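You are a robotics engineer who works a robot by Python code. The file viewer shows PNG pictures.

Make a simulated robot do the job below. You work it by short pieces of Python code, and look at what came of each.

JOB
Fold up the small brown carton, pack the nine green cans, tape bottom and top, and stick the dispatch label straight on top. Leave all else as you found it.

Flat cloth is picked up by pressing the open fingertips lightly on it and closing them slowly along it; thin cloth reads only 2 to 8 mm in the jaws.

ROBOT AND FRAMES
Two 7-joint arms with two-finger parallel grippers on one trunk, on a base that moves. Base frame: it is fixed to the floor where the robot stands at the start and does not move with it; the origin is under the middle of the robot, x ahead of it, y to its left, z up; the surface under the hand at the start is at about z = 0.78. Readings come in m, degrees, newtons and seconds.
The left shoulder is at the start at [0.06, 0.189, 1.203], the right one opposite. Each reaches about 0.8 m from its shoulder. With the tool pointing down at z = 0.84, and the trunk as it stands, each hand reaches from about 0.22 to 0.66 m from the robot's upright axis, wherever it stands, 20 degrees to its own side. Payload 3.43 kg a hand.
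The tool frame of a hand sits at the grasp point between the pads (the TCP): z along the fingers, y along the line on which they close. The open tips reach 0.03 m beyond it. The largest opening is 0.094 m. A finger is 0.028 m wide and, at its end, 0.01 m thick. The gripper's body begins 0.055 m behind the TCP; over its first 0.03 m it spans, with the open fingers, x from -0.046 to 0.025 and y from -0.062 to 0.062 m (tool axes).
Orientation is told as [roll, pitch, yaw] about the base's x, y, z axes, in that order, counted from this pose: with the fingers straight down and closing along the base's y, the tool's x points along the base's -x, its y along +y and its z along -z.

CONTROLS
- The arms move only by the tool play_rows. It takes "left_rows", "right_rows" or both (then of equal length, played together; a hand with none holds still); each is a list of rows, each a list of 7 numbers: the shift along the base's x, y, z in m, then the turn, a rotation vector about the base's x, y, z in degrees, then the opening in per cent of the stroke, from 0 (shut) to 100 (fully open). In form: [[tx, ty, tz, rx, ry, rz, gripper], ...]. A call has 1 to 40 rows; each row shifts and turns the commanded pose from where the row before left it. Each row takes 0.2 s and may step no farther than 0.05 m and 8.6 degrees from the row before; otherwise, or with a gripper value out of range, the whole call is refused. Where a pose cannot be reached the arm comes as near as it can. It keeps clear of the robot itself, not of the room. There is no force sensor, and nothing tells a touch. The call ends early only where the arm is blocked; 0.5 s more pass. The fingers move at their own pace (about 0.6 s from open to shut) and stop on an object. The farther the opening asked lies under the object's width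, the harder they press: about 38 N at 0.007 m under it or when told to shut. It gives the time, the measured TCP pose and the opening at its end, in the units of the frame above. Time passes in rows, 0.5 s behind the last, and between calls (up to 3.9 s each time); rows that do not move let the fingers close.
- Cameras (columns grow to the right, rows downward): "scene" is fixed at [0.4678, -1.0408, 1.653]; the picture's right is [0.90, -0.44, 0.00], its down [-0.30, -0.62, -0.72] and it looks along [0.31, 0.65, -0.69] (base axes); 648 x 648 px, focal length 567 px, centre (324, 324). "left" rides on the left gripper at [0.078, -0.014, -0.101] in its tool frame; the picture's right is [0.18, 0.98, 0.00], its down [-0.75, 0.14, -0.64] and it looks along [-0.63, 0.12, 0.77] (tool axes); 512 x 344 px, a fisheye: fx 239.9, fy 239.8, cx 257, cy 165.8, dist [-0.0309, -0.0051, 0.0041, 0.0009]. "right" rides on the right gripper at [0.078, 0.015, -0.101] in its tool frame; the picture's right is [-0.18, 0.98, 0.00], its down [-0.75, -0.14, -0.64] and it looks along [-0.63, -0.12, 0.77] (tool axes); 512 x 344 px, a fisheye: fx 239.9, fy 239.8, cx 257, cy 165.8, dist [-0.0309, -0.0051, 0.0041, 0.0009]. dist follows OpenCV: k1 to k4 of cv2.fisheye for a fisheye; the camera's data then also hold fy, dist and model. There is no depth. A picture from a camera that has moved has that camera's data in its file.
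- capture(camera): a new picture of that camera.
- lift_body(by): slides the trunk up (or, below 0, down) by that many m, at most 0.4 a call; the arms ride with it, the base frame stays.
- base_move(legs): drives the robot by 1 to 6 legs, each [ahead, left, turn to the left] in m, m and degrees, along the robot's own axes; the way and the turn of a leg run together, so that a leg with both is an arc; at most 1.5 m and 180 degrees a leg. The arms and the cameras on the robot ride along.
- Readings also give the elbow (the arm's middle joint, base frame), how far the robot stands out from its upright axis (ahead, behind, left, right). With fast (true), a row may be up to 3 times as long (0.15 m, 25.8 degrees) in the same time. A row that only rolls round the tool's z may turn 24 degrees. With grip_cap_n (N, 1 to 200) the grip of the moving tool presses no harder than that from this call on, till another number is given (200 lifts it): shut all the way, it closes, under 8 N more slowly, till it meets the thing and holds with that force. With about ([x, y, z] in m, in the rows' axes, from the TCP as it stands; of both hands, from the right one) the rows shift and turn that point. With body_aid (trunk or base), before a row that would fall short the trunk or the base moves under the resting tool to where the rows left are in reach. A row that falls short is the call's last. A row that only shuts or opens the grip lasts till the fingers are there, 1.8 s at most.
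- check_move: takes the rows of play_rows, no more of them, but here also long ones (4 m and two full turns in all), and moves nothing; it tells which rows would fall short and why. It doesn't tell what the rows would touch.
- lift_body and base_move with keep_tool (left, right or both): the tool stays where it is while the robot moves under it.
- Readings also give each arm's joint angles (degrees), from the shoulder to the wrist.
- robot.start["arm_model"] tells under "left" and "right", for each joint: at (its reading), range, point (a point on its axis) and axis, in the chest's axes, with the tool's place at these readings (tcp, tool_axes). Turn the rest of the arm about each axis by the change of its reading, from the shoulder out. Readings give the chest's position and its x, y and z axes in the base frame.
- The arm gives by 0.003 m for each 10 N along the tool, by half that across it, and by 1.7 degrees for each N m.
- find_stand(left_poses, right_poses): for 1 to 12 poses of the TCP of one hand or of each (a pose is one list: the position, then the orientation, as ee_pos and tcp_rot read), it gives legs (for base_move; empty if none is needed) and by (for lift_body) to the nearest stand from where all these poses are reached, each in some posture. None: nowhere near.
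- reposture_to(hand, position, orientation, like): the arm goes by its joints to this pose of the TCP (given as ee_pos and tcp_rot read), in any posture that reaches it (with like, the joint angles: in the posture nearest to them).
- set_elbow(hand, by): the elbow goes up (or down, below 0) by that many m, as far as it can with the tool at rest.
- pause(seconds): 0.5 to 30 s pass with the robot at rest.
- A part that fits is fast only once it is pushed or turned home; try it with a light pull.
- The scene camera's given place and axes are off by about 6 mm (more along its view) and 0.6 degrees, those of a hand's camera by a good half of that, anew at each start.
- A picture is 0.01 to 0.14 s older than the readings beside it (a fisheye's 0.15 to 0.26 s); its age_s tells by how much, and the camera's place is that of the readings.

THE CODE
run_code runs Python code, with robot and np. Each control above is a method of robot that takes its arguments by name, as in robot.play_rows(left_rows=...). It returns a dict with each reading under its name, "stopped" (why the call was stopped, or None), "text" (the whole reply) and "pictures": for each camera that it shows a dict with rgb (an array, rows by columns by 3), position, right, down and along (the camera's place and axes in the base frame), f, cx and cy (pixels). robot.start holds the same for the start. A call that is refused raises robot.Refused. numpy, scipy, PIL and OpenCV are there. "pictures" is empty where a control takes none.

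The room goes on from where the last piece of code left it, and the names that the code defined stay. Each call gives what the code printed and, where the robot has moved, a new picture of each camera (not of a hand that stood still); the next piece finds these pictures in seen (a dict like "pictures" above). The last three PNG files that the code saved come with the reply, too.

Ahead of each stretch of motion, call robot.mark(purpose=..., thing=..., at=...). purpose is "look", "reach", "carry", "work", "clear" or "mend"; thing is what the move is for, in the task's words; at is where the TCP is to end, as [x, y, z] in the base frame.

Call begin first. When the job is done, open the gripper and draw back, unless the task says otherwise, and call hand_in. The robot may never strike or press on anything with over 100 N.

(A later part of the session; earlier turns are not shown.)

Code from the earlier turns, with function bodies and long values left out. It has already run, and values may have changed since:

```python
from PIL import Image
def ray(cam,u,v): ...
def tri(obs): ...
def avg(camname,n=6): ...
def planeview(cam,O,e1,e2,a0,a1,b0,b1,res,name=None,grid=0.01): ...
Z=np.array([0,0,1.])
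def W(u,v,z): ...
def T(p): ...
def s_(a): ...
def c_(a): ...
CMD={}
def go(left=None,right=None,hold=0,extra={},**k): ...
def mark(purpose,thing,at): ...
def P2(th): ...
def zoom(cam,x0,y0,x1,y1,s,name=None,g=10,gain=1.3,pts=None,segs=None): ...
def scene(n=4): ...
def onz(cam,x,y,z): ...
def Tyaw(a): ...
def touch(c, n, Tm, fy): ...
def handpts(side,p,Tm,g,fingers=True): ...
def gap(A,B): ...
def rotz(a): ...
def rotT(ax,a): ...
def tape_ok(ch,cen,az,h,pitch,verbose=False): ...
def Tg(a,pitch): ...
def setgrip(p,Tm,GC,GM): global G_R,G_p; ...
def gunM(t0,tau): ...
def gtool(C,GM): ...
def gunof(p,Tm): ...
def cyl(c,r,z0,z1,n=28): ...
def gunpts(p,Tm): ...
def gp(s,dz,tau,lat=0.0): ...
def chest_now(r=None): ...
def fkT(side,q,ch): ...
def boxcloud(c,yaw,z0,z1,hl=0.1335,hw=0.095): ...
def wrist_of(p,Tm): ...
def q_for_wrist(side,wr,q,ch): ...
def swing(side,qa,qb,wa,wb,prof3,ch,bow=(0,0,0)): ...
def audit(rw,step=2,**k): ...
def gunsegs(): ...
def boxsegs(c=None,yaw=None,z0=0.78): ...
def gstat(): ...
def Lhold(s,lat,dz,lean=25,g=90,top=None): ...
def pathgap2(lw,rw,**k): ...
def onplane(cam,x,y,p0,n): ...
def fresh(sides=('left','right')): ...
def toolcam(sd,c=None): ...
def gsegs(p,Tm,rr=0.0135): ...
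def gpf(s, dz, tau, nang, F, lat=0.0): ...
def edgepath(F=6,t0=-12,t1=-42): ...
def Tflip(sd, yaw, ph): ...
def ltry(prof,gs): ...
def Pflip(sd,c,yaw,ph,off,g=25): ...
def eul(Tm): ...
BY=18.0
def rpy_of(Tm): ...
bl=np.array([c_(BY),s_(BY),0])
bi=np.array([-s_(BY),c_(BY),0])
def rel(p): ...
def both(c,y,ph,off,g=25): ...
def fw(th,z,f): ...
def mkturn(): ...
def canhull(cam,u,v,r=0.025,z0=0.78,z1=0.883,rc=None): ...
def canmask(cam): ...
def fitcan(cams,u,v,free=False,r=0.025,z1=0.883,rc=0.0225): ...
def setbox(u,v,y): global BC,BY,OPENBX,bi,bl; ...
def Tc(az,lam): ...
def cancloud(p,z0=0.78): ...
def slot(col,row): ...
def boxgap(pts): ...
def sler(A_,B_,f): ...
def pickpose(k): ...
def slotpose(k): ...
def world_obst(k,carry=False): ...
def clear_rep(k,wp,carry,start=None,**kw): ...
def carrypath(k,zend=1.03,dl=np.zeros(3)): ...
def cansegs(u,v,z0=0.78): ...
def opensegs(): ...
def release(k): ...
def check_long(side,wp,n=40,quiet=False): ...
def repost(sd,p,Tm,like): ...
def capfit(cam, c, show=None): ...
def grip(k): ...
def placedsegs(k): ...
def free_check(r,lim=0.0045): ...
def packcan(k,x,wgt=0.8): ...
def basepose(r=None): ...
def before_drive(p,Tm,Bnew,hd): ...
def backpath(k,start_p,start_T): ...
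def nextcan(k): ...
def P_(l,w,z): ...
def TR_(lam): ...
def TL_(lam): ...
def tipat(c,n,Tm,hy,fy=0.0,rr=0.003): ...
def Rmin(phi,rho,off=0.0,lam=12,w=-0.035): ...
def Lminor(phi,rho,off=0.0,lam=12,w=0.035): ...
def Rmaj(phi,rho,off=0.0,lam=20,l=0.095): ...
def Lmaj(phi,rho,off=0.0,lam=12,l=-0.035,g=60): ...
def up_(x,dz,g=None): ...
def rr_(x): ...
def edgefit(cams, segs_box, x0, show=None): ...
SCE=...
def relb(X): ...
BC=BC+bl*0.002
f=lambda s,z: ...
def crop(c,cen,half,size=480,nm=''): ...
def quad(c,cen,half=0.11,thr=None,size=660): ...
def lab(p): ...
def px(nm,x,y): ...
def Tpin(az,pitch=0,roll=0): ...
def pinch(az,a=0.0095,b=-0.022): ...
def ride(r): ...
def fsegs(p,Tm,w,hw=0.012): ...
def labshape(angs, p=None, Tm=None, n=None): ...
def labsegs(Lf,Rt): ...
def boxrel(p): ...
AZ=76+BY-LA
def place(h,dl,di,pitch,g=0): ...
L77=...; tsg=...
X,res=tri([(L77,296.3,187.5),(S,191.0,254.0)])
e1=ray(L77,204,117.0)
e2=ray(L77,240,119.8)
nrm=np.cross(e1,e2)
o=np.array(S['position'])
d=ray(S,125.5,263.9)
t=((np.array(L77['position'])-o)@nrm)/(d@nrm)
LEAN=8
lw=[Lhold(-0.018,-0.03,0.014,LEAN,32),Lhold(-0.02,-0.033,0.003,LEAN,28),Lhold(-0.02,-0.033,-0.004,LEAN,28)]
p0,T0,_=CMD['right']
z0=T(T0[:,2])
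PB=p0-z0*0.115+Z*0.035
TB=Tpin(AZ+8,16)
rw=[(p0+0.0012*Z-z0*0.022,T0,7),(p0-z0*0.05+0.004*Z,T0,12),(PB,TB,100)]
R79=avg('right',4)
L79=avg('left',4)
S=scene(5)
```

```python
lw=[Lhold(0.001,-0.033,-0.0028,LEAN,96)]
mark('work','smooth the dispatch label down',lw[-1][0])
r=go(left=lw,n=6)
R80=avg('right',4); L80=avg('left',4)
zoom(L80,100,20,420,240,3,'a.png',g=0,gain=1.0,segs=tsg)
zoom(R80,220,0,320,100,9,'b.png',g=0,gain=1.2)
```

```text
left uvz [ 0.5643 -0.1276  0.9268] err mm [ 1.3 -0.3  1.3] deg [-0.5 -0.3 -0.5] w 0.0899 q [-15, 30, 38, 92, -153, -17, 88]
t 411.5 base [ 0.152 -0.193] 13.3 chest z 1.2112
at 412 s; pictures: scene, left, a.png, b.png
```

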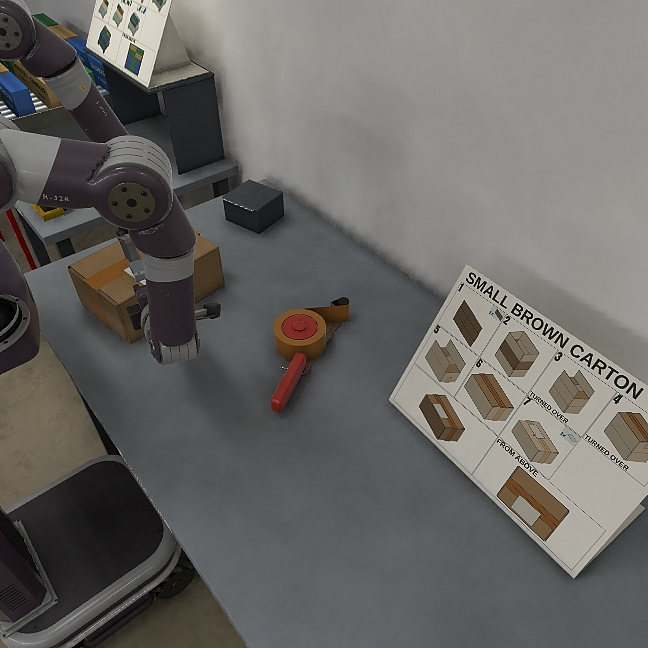

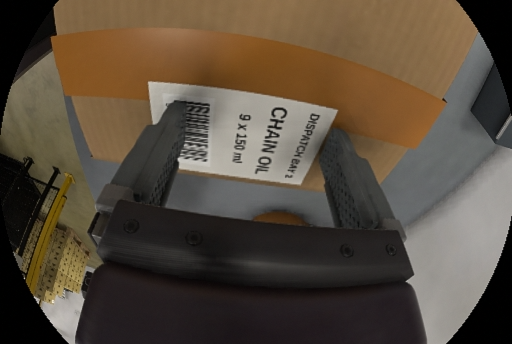

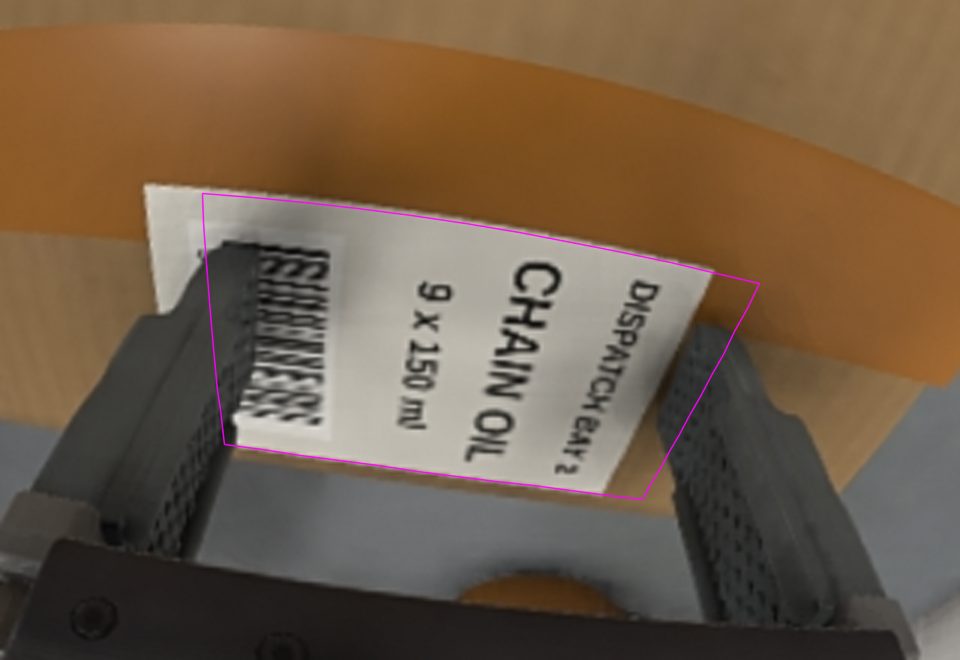

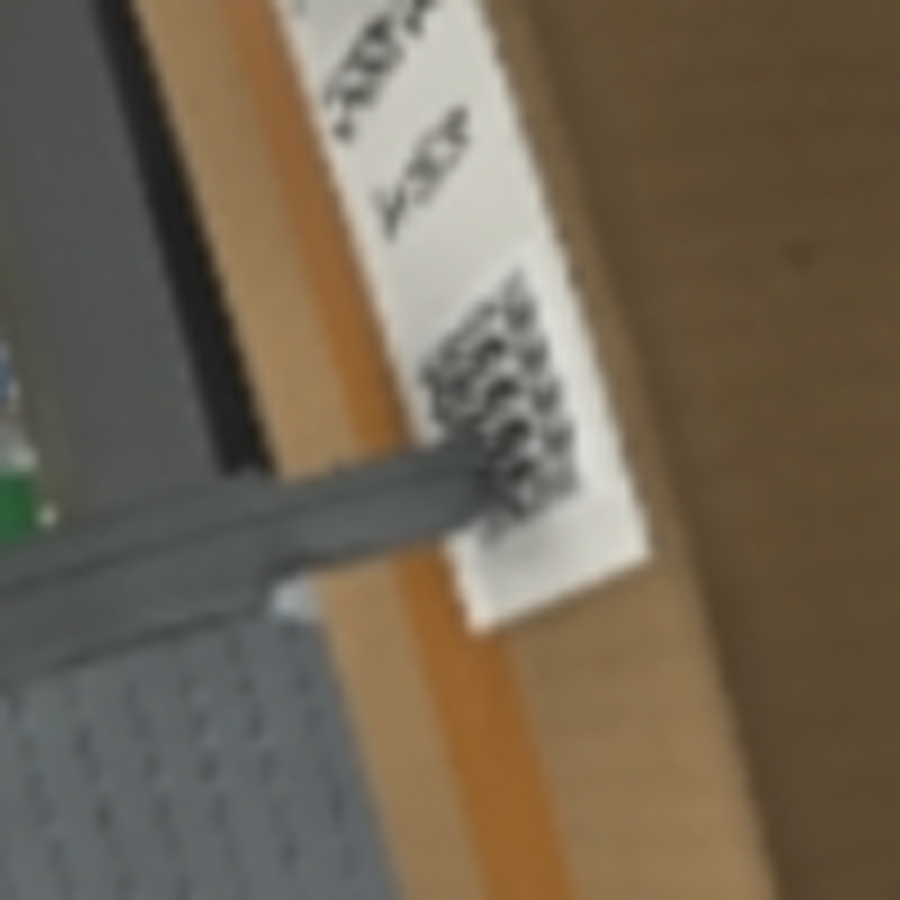

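```python
S=scene(5)
def rel(c,p,z=0.8965): return boxrel(onz(c,*p,z))[:2]
a=zoom(L79,30,10,470,210,3,g=20,gain=1.0); b=zoom(L80,30,10,470,210,3,g=20,gain=1.0); Image.fromarray(np.vstack([a,b])).save('a.png')
for c,pts in [(L79,dict(labNL=(136.8,83.3),labFL=(328.3,106.0),tapeN=(51,39),tapeF=(436,96))),(L80,dict(labNL=(148,81.3),labFL=(337.5,110),tapeN=(51.5,37.5),tapeF=(446,101)))]:
    print({k:rel(c,v).tolist() for k,v in pts.items()})
print(edgefit([S],[[SCE[1],SCE[2],SCE[3],(np.array([-0.1315,0.0935,0.895]),np.array([-0.02,0.0935,0.895])),(np.array([0.08,-0.0945,0.78]),np.array([0.1315,-0.0945,0.78]))]],(BC[0]-0.008,BC[1],BY)))
```

```text
{'labNL': [0.0586, -0.0073], 'labFL': [-0.0569, -0.0046], 'tapeN': [0.1255, 0.0273], 'tapeF': [-0.1293, 0.0272]}
{'labNL': [0.0695, -0.0079], 'labFL': [-0.0462, -0.0086], 'tapeN': [0.1441, 0.0266], 'tapeF': [-0.1248, 0.0247]}
[ 0.54980844 -0.10164119  8.75705168]
at 412 s; pictures: a.png
```

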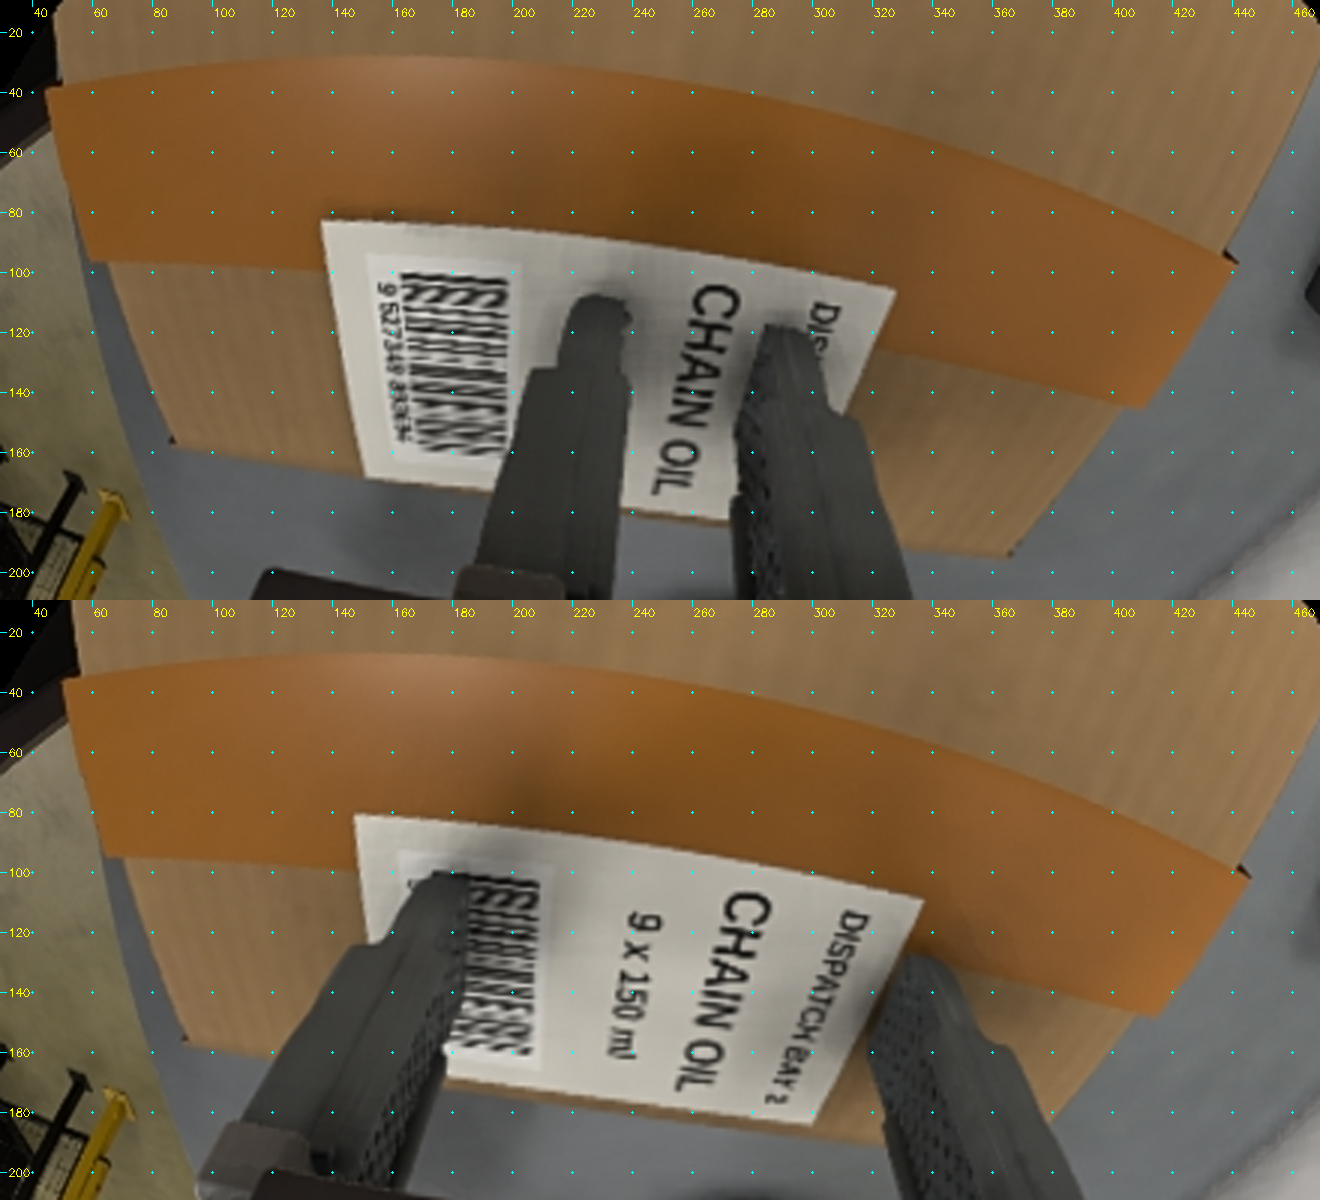

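```python
for c,pts in [(L79,dict(tapeN=(45,39),tapeF=(441.5,96.5))),(L80,dict(tapeN=(50,36),tapeF=(446,101.5)))]:
    print({k:rel(c,v).tolist() for k,v in pts.items()})
setbox(0.5492,-0.1008,8.5); BC[2]=0.897
def lane(lat_from,lat,dz=-0.004):
    mark('work','smooth the dispatch label down',Lhold(0.001,lat,dz,LEAN)[0])
    wp=[Lhold(0.004,lat_from,0.008,LEAN,94),Lhold(0.001,lat,0.010,LEAN,8),Lhold(0.001,lat,0.002,LEAN,6),Lhold(0.001,lat,dz,LEAN,6)]
    if not check_long('left',wp): return None
    r=go(left=wp,v=0.012,w=4)
    r=go(left=[Lhold(0.001,lat,dz,LEAN,96)],n=7)
    return r
r=lane(-0.036,-0.056)
R81=avg('right',4); L81=avg('left',4)
zoom(L81,30,0,470,210,3,'a.png',g=20,gain=1.0)
zoom(R81,220,0,320,100,9,'b.png',g=0,gain=1.2)
```

```text
{'tapeN': [0.1321, 0.0281], 'tapeF': [-0.1345, 0.0287]}
{'tapeN': [0.1454, 0.0279], 'tapeF': [-0.1252, 0.0244]}
every row is in reach  | waypoint rows 
left uvz [ 0.5574 -0.1538  0.9263] err mm [ 1.5 -1.2  2. ] deg [-0.5 -0.4 -0.1] w 0.0060 q [-20, 31, 37, 93, -153, -16, 92]
t 413.1 base [ 0.152 -0.193] 13.3 chest z 1.2112
left uvz [ 0.5589 -0.1536  0.9267] err mm [ 3.  -0.9  2.4] deg [-0.1 -0.1 -0.5] w 0.0902 q [-20, 32, 36, 93, -155, -17, 93]
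t 414.6 base [ 0.152 -0.193] 13.3 chest z 1.2117
at 415 s; pictures: scene, left, a.png, b.png
```

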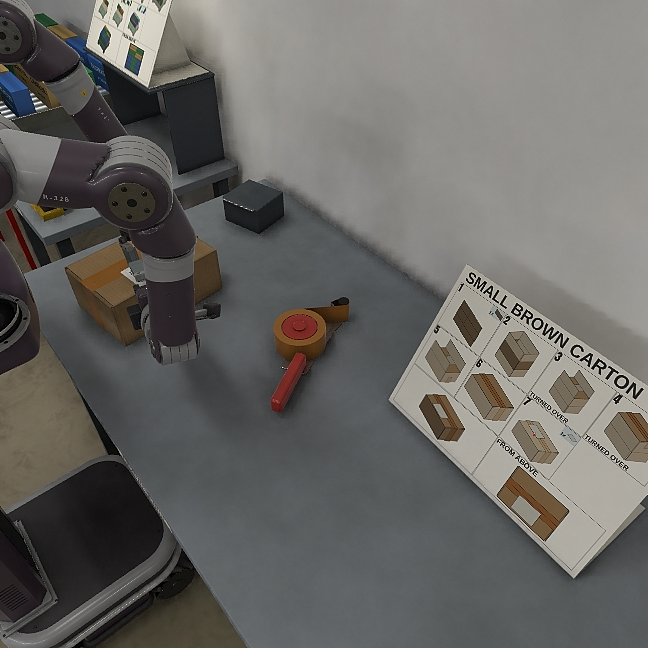

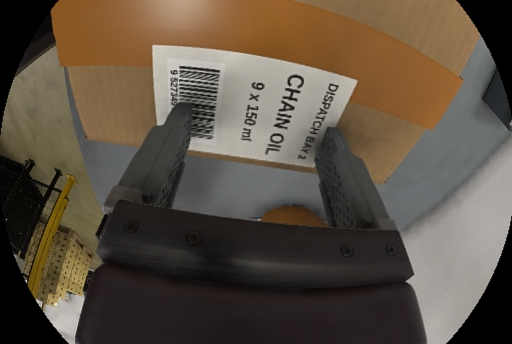

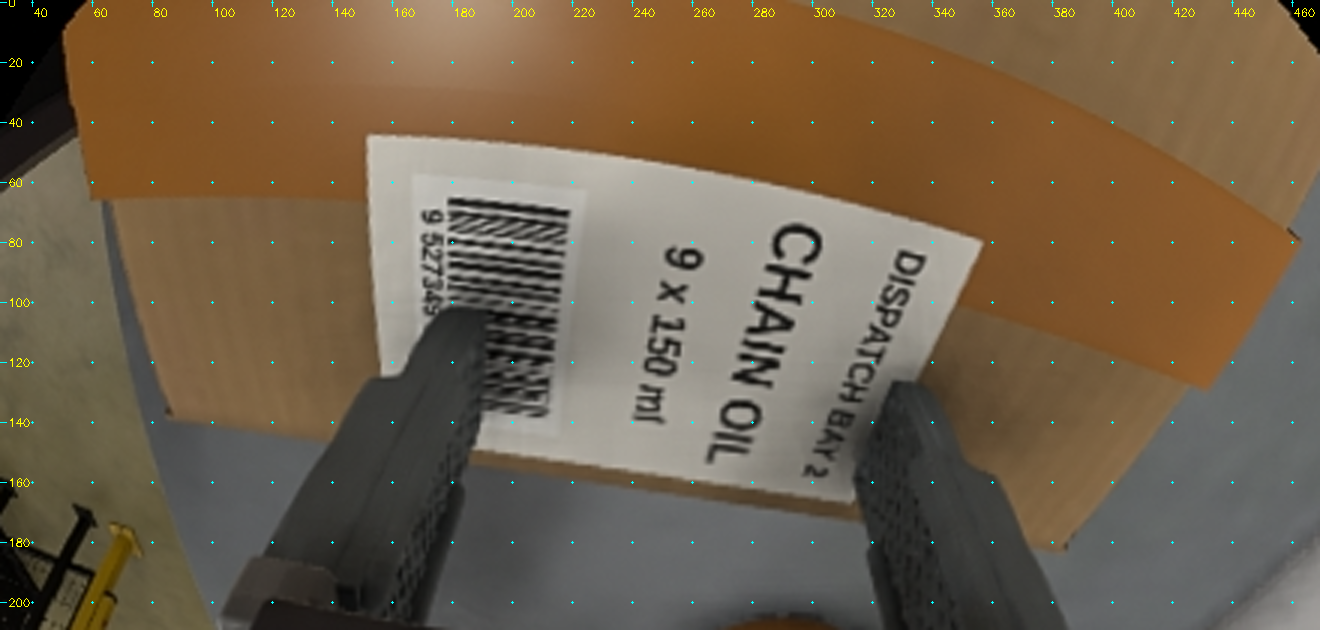

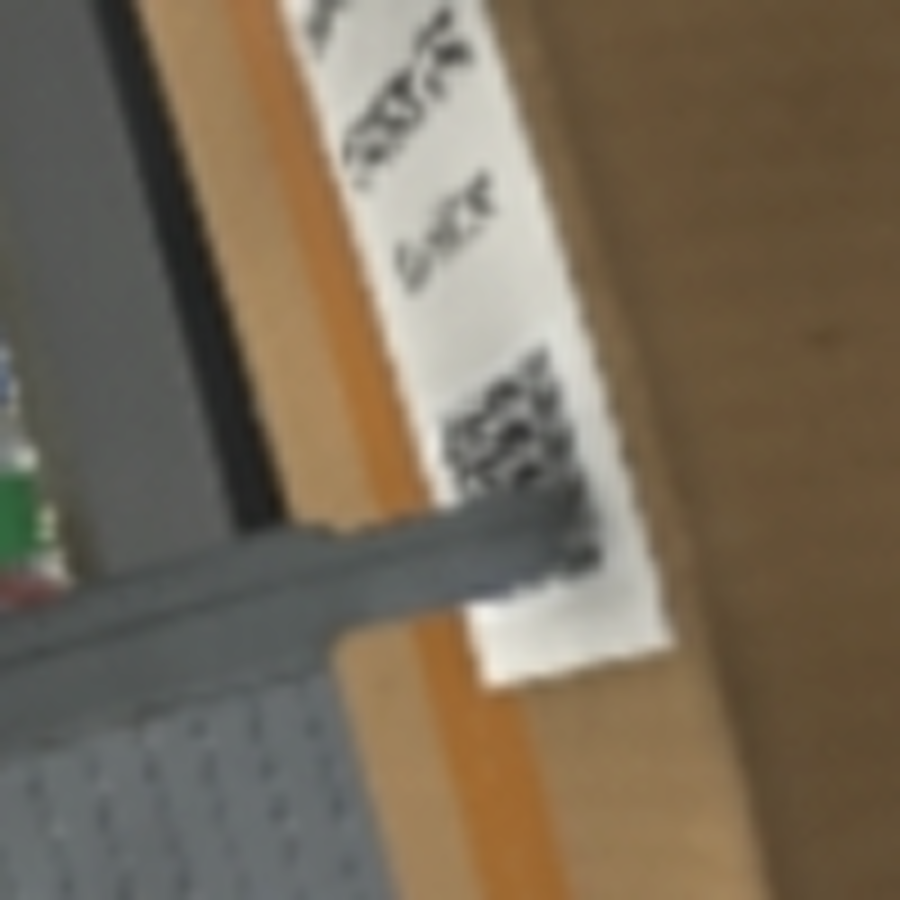

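```python
pts=dict(tapeNR=(59.5,65.8),tapeFR=(432.5,129),tapeFL=(462.5,78.5),cornNR=(84.5,138.5),cornFR=(384,182.5),labNL=(151.3,44),labFL=(356.8,79.3),labFR=(312.5,166.5),labR=(187,149))
P={k:onz(L81,*v,0.8965) for k,v in pts.items()}
print({k:boxrel(v)[:2].tolist() for k,v in P.items()})
X,res=tri([(L81,151.3,44),(R81,273.4,75.9)]); print('near left',boxrel(T(X)),res)
X,res=tri([(L81,84.5,138.5),(R81,*[0,0])]) if False else (None,None)
zoom(R81,230,0,340,150,7,'b.png',g=10,gain=1.2)
for z in (0.8965,0.899,0.902): print('near right by right cam',boxrel(onz(R81,294.7,71.3,z)),'near left',boxrel(onz(R81,273.4,75.9,z)))
```

```text
{'tapeNR': [0.1419, -0.0213], 'tapeFR': [-0.1301, -0.0266], 'tapeFL': [-0.1289, 0.0215], 'cornNR': [0.1387, -0.0895], 'cornFR': [-0.1216, -0.0934], 'labNL': [0.0661, -0.009], 'labFL': [-0.0499, -0.0103], 'labFR': [-0.0481, -0.0866], 'labR': [0.0453, -0.0866]}
near left [ 0.0651 -0.0089  0.0007] [array([1.4, 0. ]), array([-0.1,  0.6])]
near right by right cam [ 0.0656 -0.0883  0.0005] near left [ 0.0644 -0.0095  0.0005]
near right by right cam [ 0.0656 -0.0948  0.003 ] near left [ 0.0645 -0.0184  0.003 ]
near right by right cam [ 0.0657 -0.1027  0.006 ] near left [ 0.0646 -0.029   0.006 ]
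at 415 s; pictures: b.png
```

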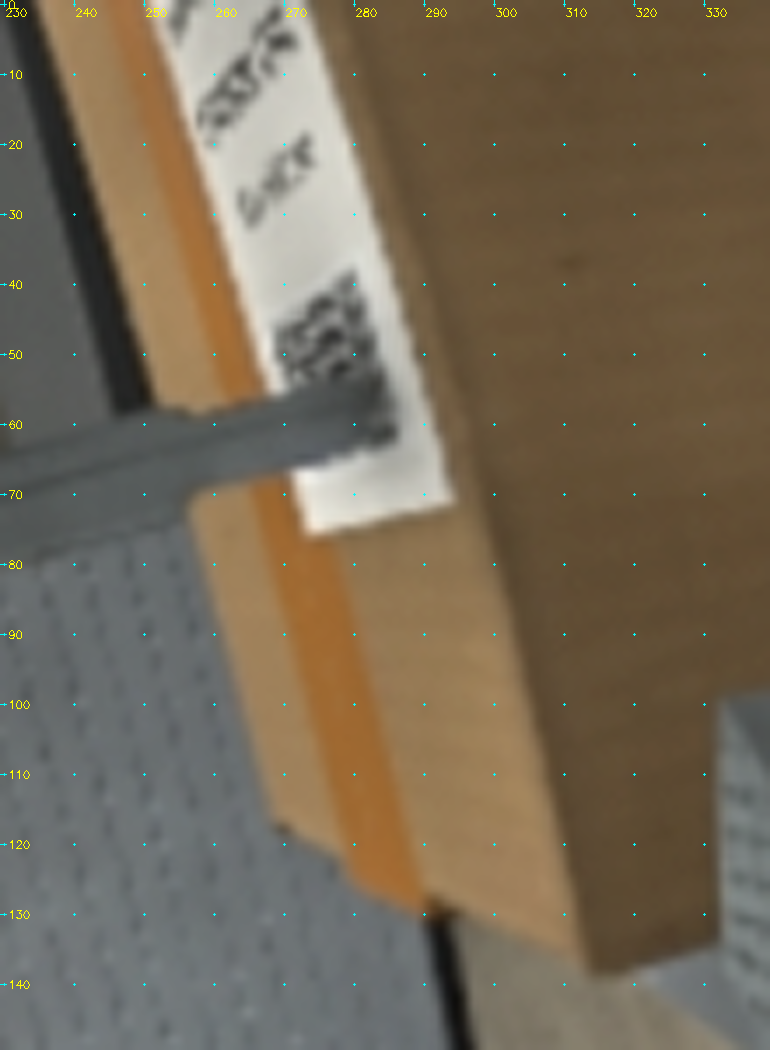

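```python
c=BC-bl*0.0075-bi*0.0005; setbox(c[0],c[1],7.7); BC[2]=0.897
def Lh(s,lat,dz,g,tilt=0.8):
    # as Lhold, tipped a little so that both fingertips bear alike
    Tm=rotz(BY)@rotT((0,1,0),tilt)@rotT((1,0,0),-LEAN)@Tyaw(-90); c=BC-bl*s+bi*lat+Z*dz
    return (touch(c,Z,rotz(BY)@rotT((1,0,0),-LEAN)@Tyaw(-90),0)+bl*0.03*s_(tilt),Tm,g)
print(Lh(0,0,0,0)[1].round(3)-Lhold(0,0,0,LEAN)[1].round(3))
y=T(Lh(0,0,0,0)[1][:,1]); print('far finger lower by mm',-(y[2]*np.sign(y@bl))*100)
wp=[Lh(-0.004,-0.06,0.008,94),Lh(0.002,-0.082,0.010,8),Lh(0.003,-0.082,0.002,6),Lh(0.003,-0.082,-0.004,6)]
if check_long('left',wp):
    mark('work','smooth the dispatch label down',wp[-1][0])
    r=go(left=wp,v=0.012,w=4)
    r=go(left=[Lh(0.003,-0.082,-0.004,98)],n=7)
    R82=avg('right',4); L82=avg('left',4)
    zoom(L82,30,0,470,210,3,'a.png',g=20,gain=1.0)
    zoom(R82,220,0,320,100,9,'b.png',g=0,gain=1.2)
```

```text
[[-0.002  0.    -0.013]
 [-0.001  0.    -0.005]
 [ 0.    -0.014  0.   ]]
far finger lower by mm 1.3962180339145287
every row is in reach  | waypoint rows 
left uvz [ 0.55   -0.1819  0.9268] err mm [ 0.2 -1.6  2.5] deg [-0.2 -0.2  0. ] w 0.0061 q [-24, 33, 34, 93, -155, -17, 97]
t 416.2 base [ 0.152 -0.193] 13.3 chest z 1.2123
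left uvz [ 0.5501 -0.1824  0.927 ] err mm [ 0.3 -2.1  2.7] deg [-0.3 -0.6 -0.1] w 0.0921 q [-24, 32, 36, 93, -155, -18, 97]
t 417.9 base [ 0.152 -0.193] 13.3 chest z 1.2074
at 418 s; pictures: scene, left, a.png, b.png
```

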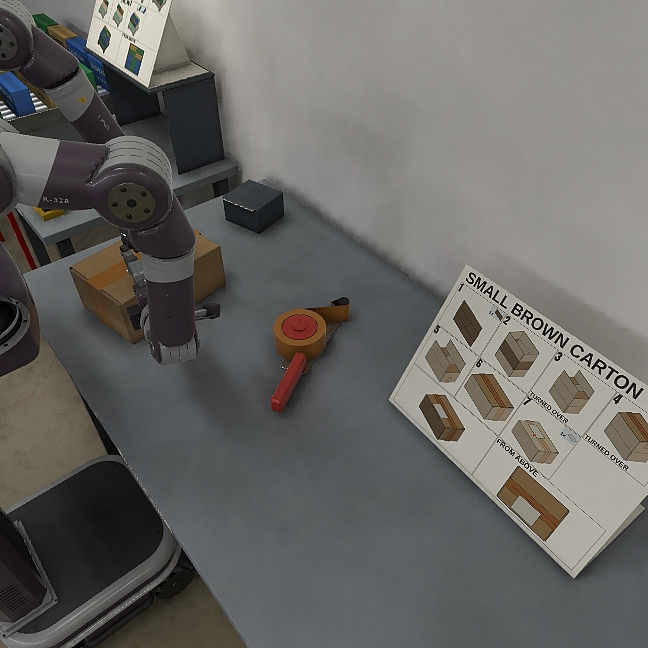

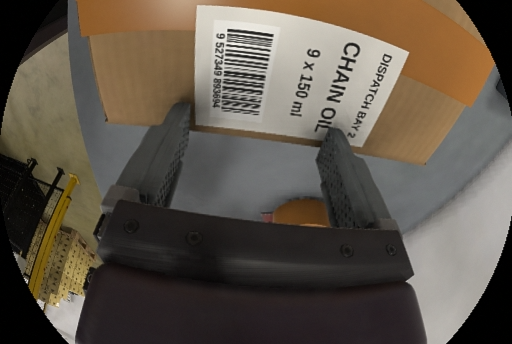

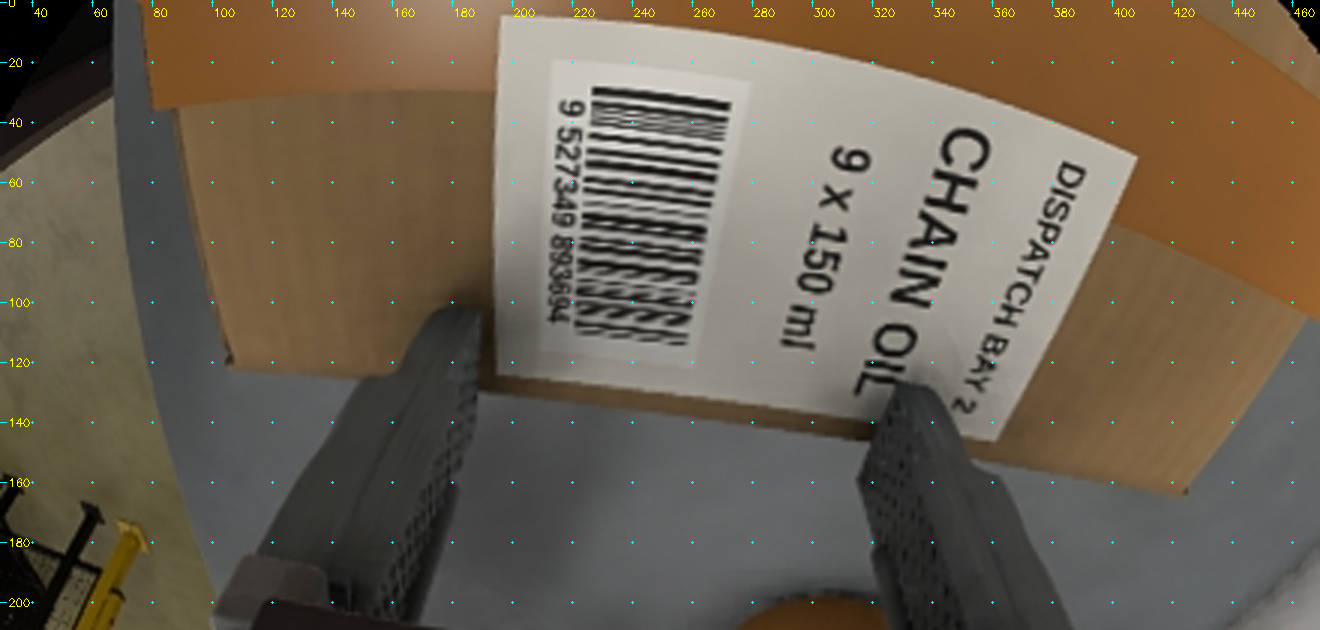

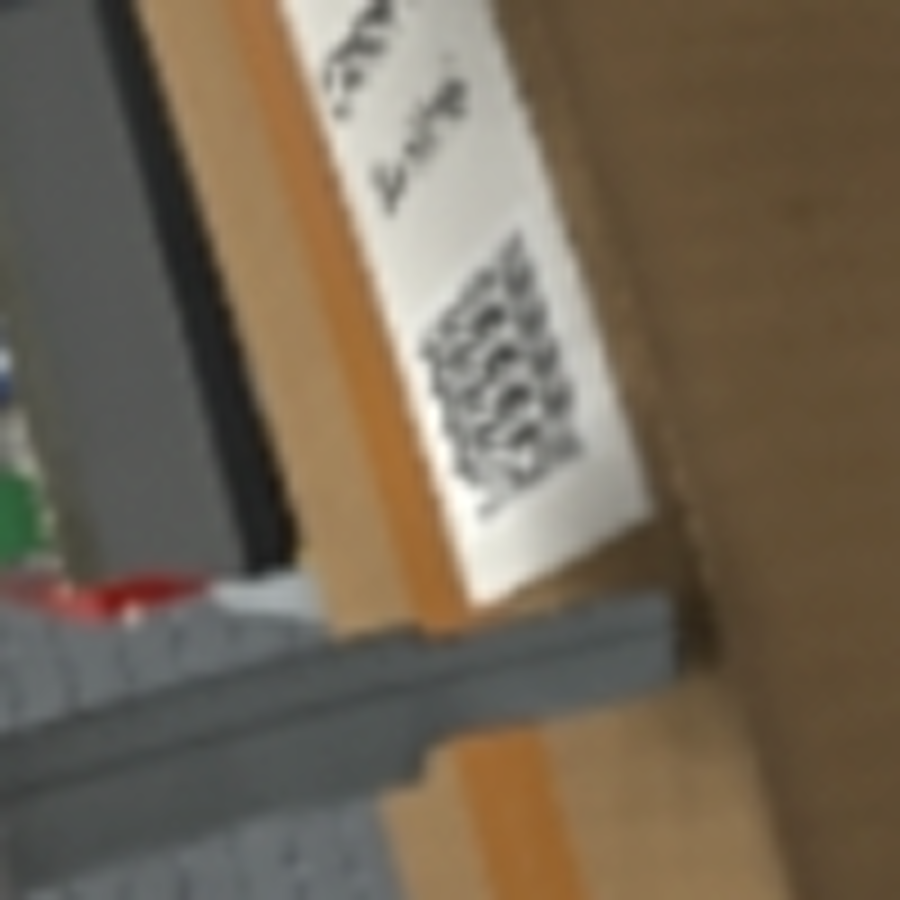

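```python
pts=dict(labNL=(196,4.5),labFL=(408.3,51.3),labFR=(361,146.3),labNR=(194.7,124),cornNR=(105,120.5),cornFR=(424.5,163.5))
P={k:onz(L82,*v,0.8965) for k,v in pts.items()}; print({k:boxrel(v)[:2].tolist() for k,v in P.items()})
lc=np.mean([P[k] for k in ('labNL','labFL','labFR','labNR')],0); d=P['labFL']+P['labFR']-P['labNL']-P['labNR']; ly=np.degrees(np.arctan2(d[1],d[0]))
d=P['cornFR']-P['cornNR']; print('label yaw',ly,'carton edge yaw',np.degrees(np.arctan2(d[1],d[0])))
b2=np.array([-s_(ly),c_(ly),0]); c=lc+b2*0.047; setbox(c[0],c[1],ly); BC[2]=0.897
wp=[Lh(0.011,-0.083,0.007,98,0.4),Lh(0.0,-0.087,0.007,98,0.4),Lh(0.0,-0.087,-0.0042,98,0.4)]
wp2=[Lh(0.0,-0.082,0.009,94,0.4),Lh(0.0,-0.027,0.010,8,0.4),Lh(0.0,-0.027,0.002,6,0.4),Lh(0.0,-0.027,-0.004,6,0.4)]
if check_long('left',wp+wp2):
    mark('work','press the corners of the dispatch label',wp[-1][0])
    r=go(left=wp,v=0.008,w=4)
    L83=avg('left',3)
    mark('work','smooth the dispatch label down',wp2[-1][0])
    r=go(left=wp2,v=0.014,w=4)
    r=go(left=[Lh(0.0,-0.027,-0.004,98,0.4)],n=7)
    R84=avg('right',4); L84=avg('left',4)
    Image.fromarray(np.vstack([zoom(L83,30,0,470,200,2,g=0,gain=1.0),zoom(L84,30,0,470,200,2,g=20,gain=1.0)])).save('a.png')
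    zoom(R84,220,0,320,100,9,'b.png',g=0,gain=1.2)
```

```text
{'labNL': [0.0466, -0.0102], 'labFL': [-0.0689, -0.0053], 'labFR': [-0.0719, -0.082], 'labNR': [0.0436, -0.0872], 'cornNR': [0.1144, -0.0935], 'cornFR': [-0.1443, -0.0844]}
label yaw 10.236157153506898 carton edge yaw 9.716984609126884
every row is in reach  | waypoint rows 
left uvz [ 0.5697 -0.1828  0.9272] err mm [ 2.5 -0.7  3.1] deg [-0.1 -0.3 -0.1] w 0.0924 q [-23, 35, 32, 91, -158, -19, 102]
t 419.4 base [ 0.152 -0.193] 13.3 chest z 1.2076
left uvz [ 0.5549 -0.1245  0.9273] err mm [-1.6 -1.5  3. ] deg [-0.3 -0.3 -0.3] w 0.0049 q [-15, 30, 37, 95, -153, -17, 88]
t 421.2 base [ 0.152 -0.193] 13.3 chest z 1.2074
left uvz [ 0.5544 -0.1243  0.9272] err mm [-2.1 -1.3  2.9] deg [-0.2 -0.4 -0.2] w 0.0919 q [-15, 29, 37, 95, -152, -16, 88]
t 424.2 base [ 0.152 -0.193] 13.3 chest z 1.2072
at 424 s; pictures: scene, left, a.png, b.png
```

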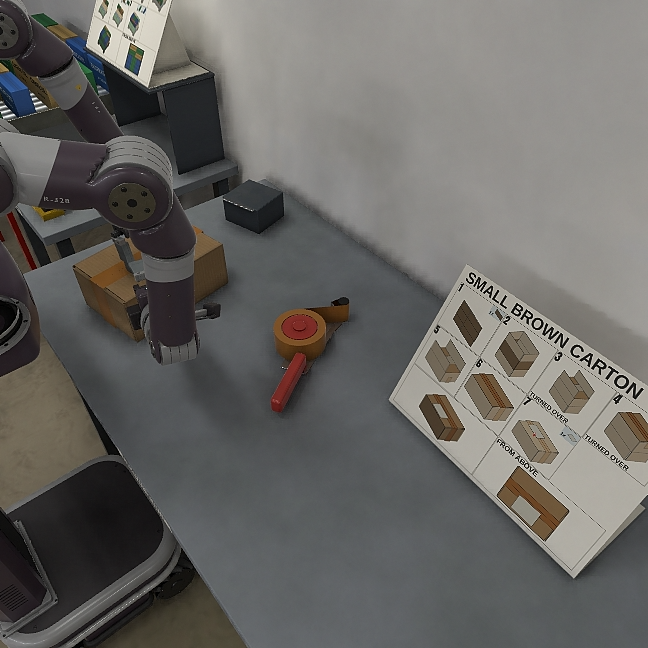

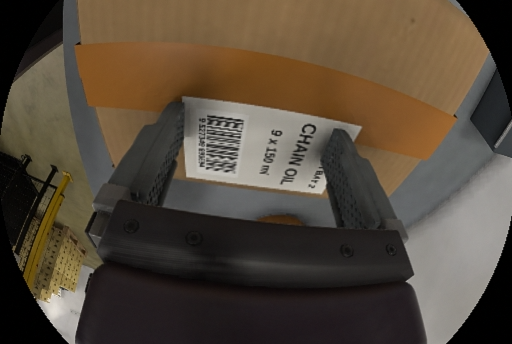

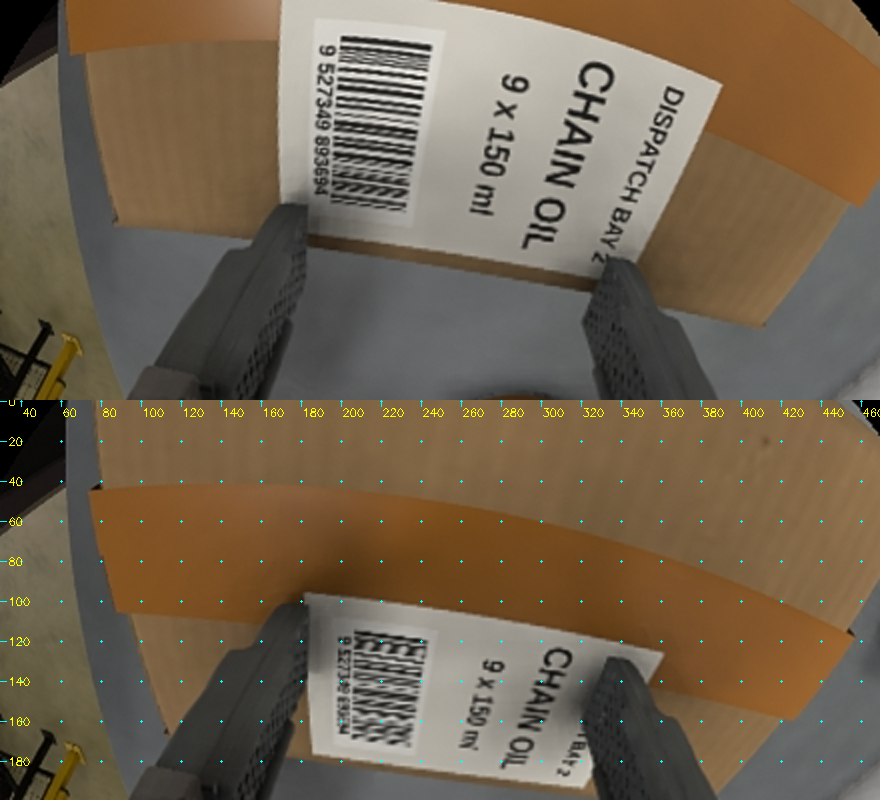

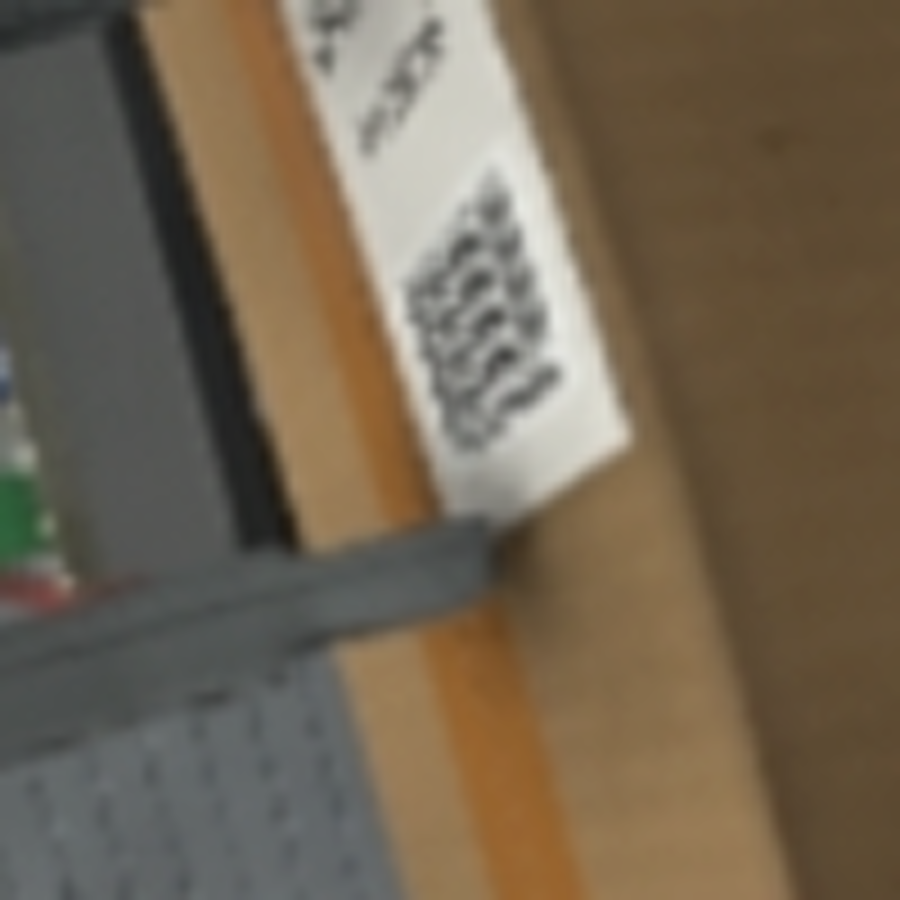

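```python
pl,Tl,gl=CMD['left']; pr_,Tr_,_=CMD['right']
HE=Lhold(0.01,0.075,0.125,18,100)
lw=[(pl+0.02*Z+bi*0.002,sler(Tl,HE[1],0.1),100),HE]
pe=pr_+np.array([-0.02,-0.055,0.04]); Te=Tpin(AZ+8,28)
rw=[(pr_*0.85+pe*0.15,sler(Tr_,Te,0.15),100),(pe,Te,100)]
if check_long('left',lw) and check_long('right',rw):
    mark('clear','finished carton',HE[0])
    r=go(left=lw,right=rw,v=0.03,w=5)
    L85=avg('left',5); R85=avg('right',5); S=scene(6)
    zoom(L85,100,20,420,240,4,'a.png',g=0,gain=1.1)
    zoom(R85,150,0,400,200,4,'b.png',g=0,gain=1.2)
    zoom(S,40,160,400,430,3,'c.png',g=0,gain=1.3)
```

```text
every row is in reach  | waypoint rows 
every row is in reach  | waypoint rows 
left uvz [ 0.5264 -0.0223  1.0558] err mm [-1.1 -2.3  1.7] deg [-0.5 -0.6 -0.2] w 0.0923 q [8, 4, 36, 110, -146, -34, 62]
right uvz [ 0.4549 -0.3589  1.0058] err mm [ 2.6  1.6 -0.4] deg [-0.   0.3  1. ] w 0.0940 q [37, 21, 51, 107, -116, -63, -89]
t 426.1 base [ 0.152 -0.193] 13.3 chest z 1.2071
at 426 s; pictures: scene, right, left, a.png, b.png, c.png
```

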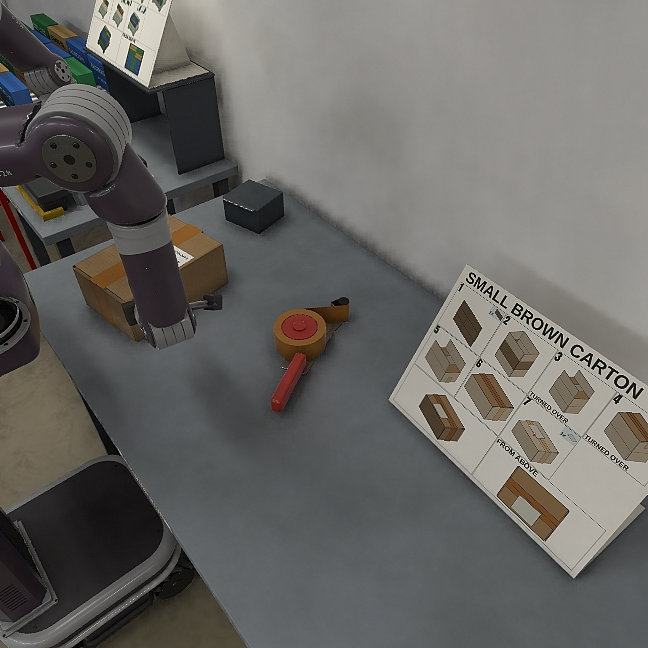

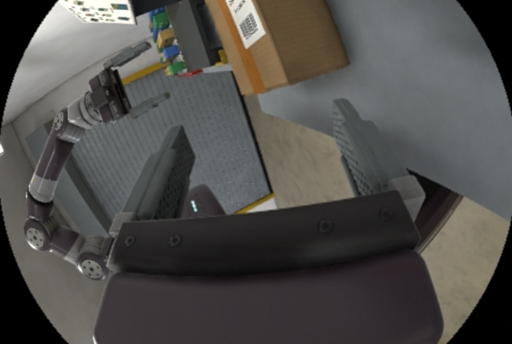

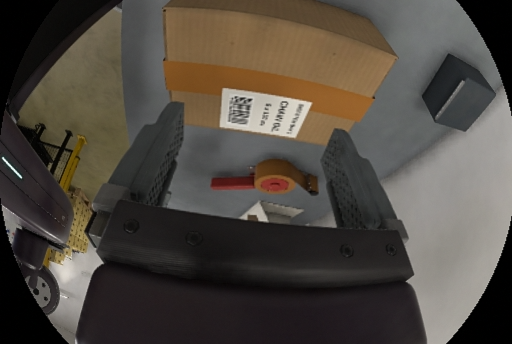

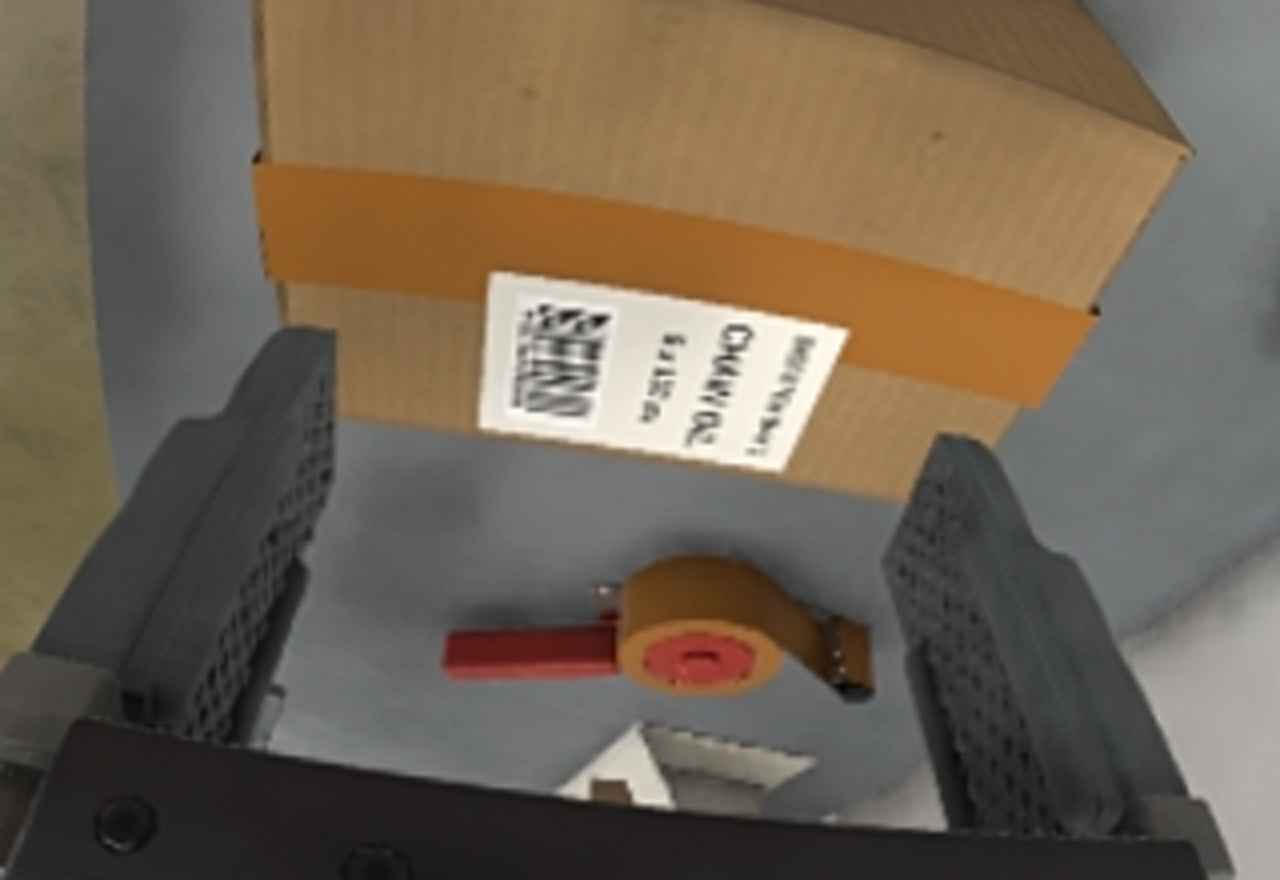

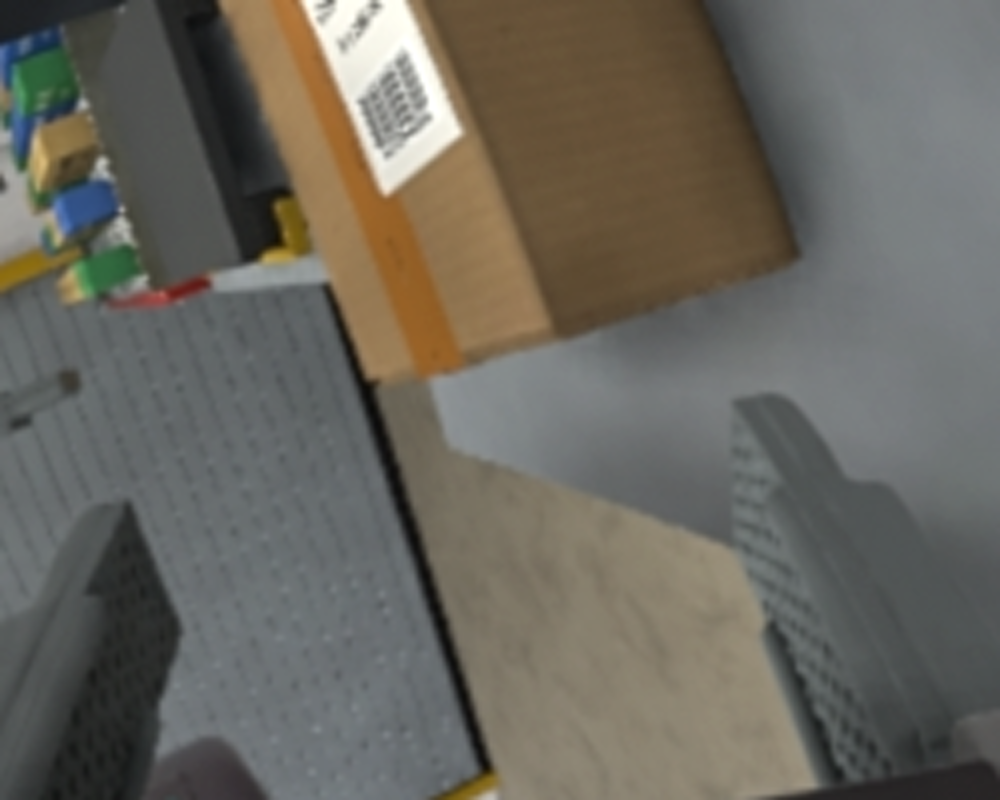

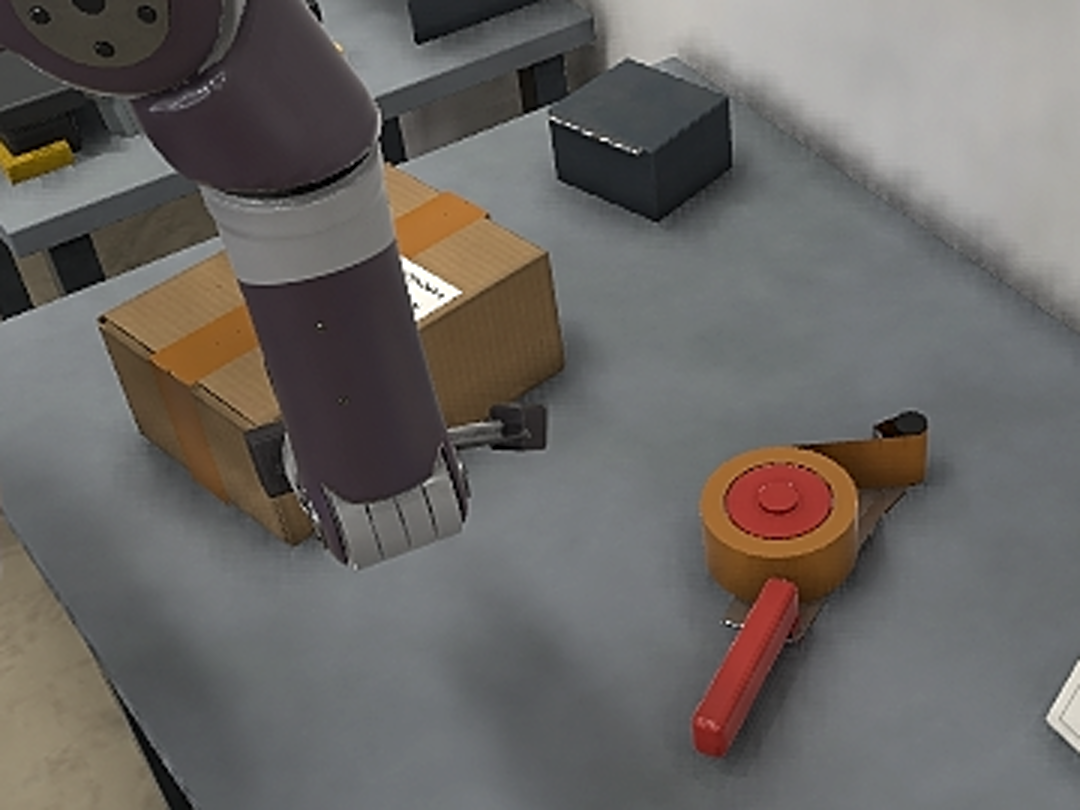

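```python
planeview(L85,W(BC[0],BC[1],0.8962),W(*bl),W(*bi),-0.16,0.16,-0.115,0.115,0.0003,'a.png',grid=0.02)
S0_=robot.start['pictures']['scene']['rgb']
Image.fromarray(np.hstack([S0_,S['rgb']])).save('b.png')
pts=dict(labNL=(222.3,87.3),labFL=(312.7,102),labFR=(295,138),labNR=(219.5,126.8),tapeN=(163.5,60.3),tapeF=(375,98.5))
P={k:onz(L85,*v,0.8965) for k,v in pts.items()}
d=P['labFL']+P['labFR']-P['labNL']-P['labNR']; e=P['tapeF']-P['tapeN']
print('label yaw %.1f tape yaw %.1f'%(np.degrees(np.arctan2(d[1],d[0])),np.degrees(np.arctan2(e[1],e[0]))))
```

```text
label yaw 10.7 tape yaw 10.3
at 426 s; pictures: a.png, b.png
```

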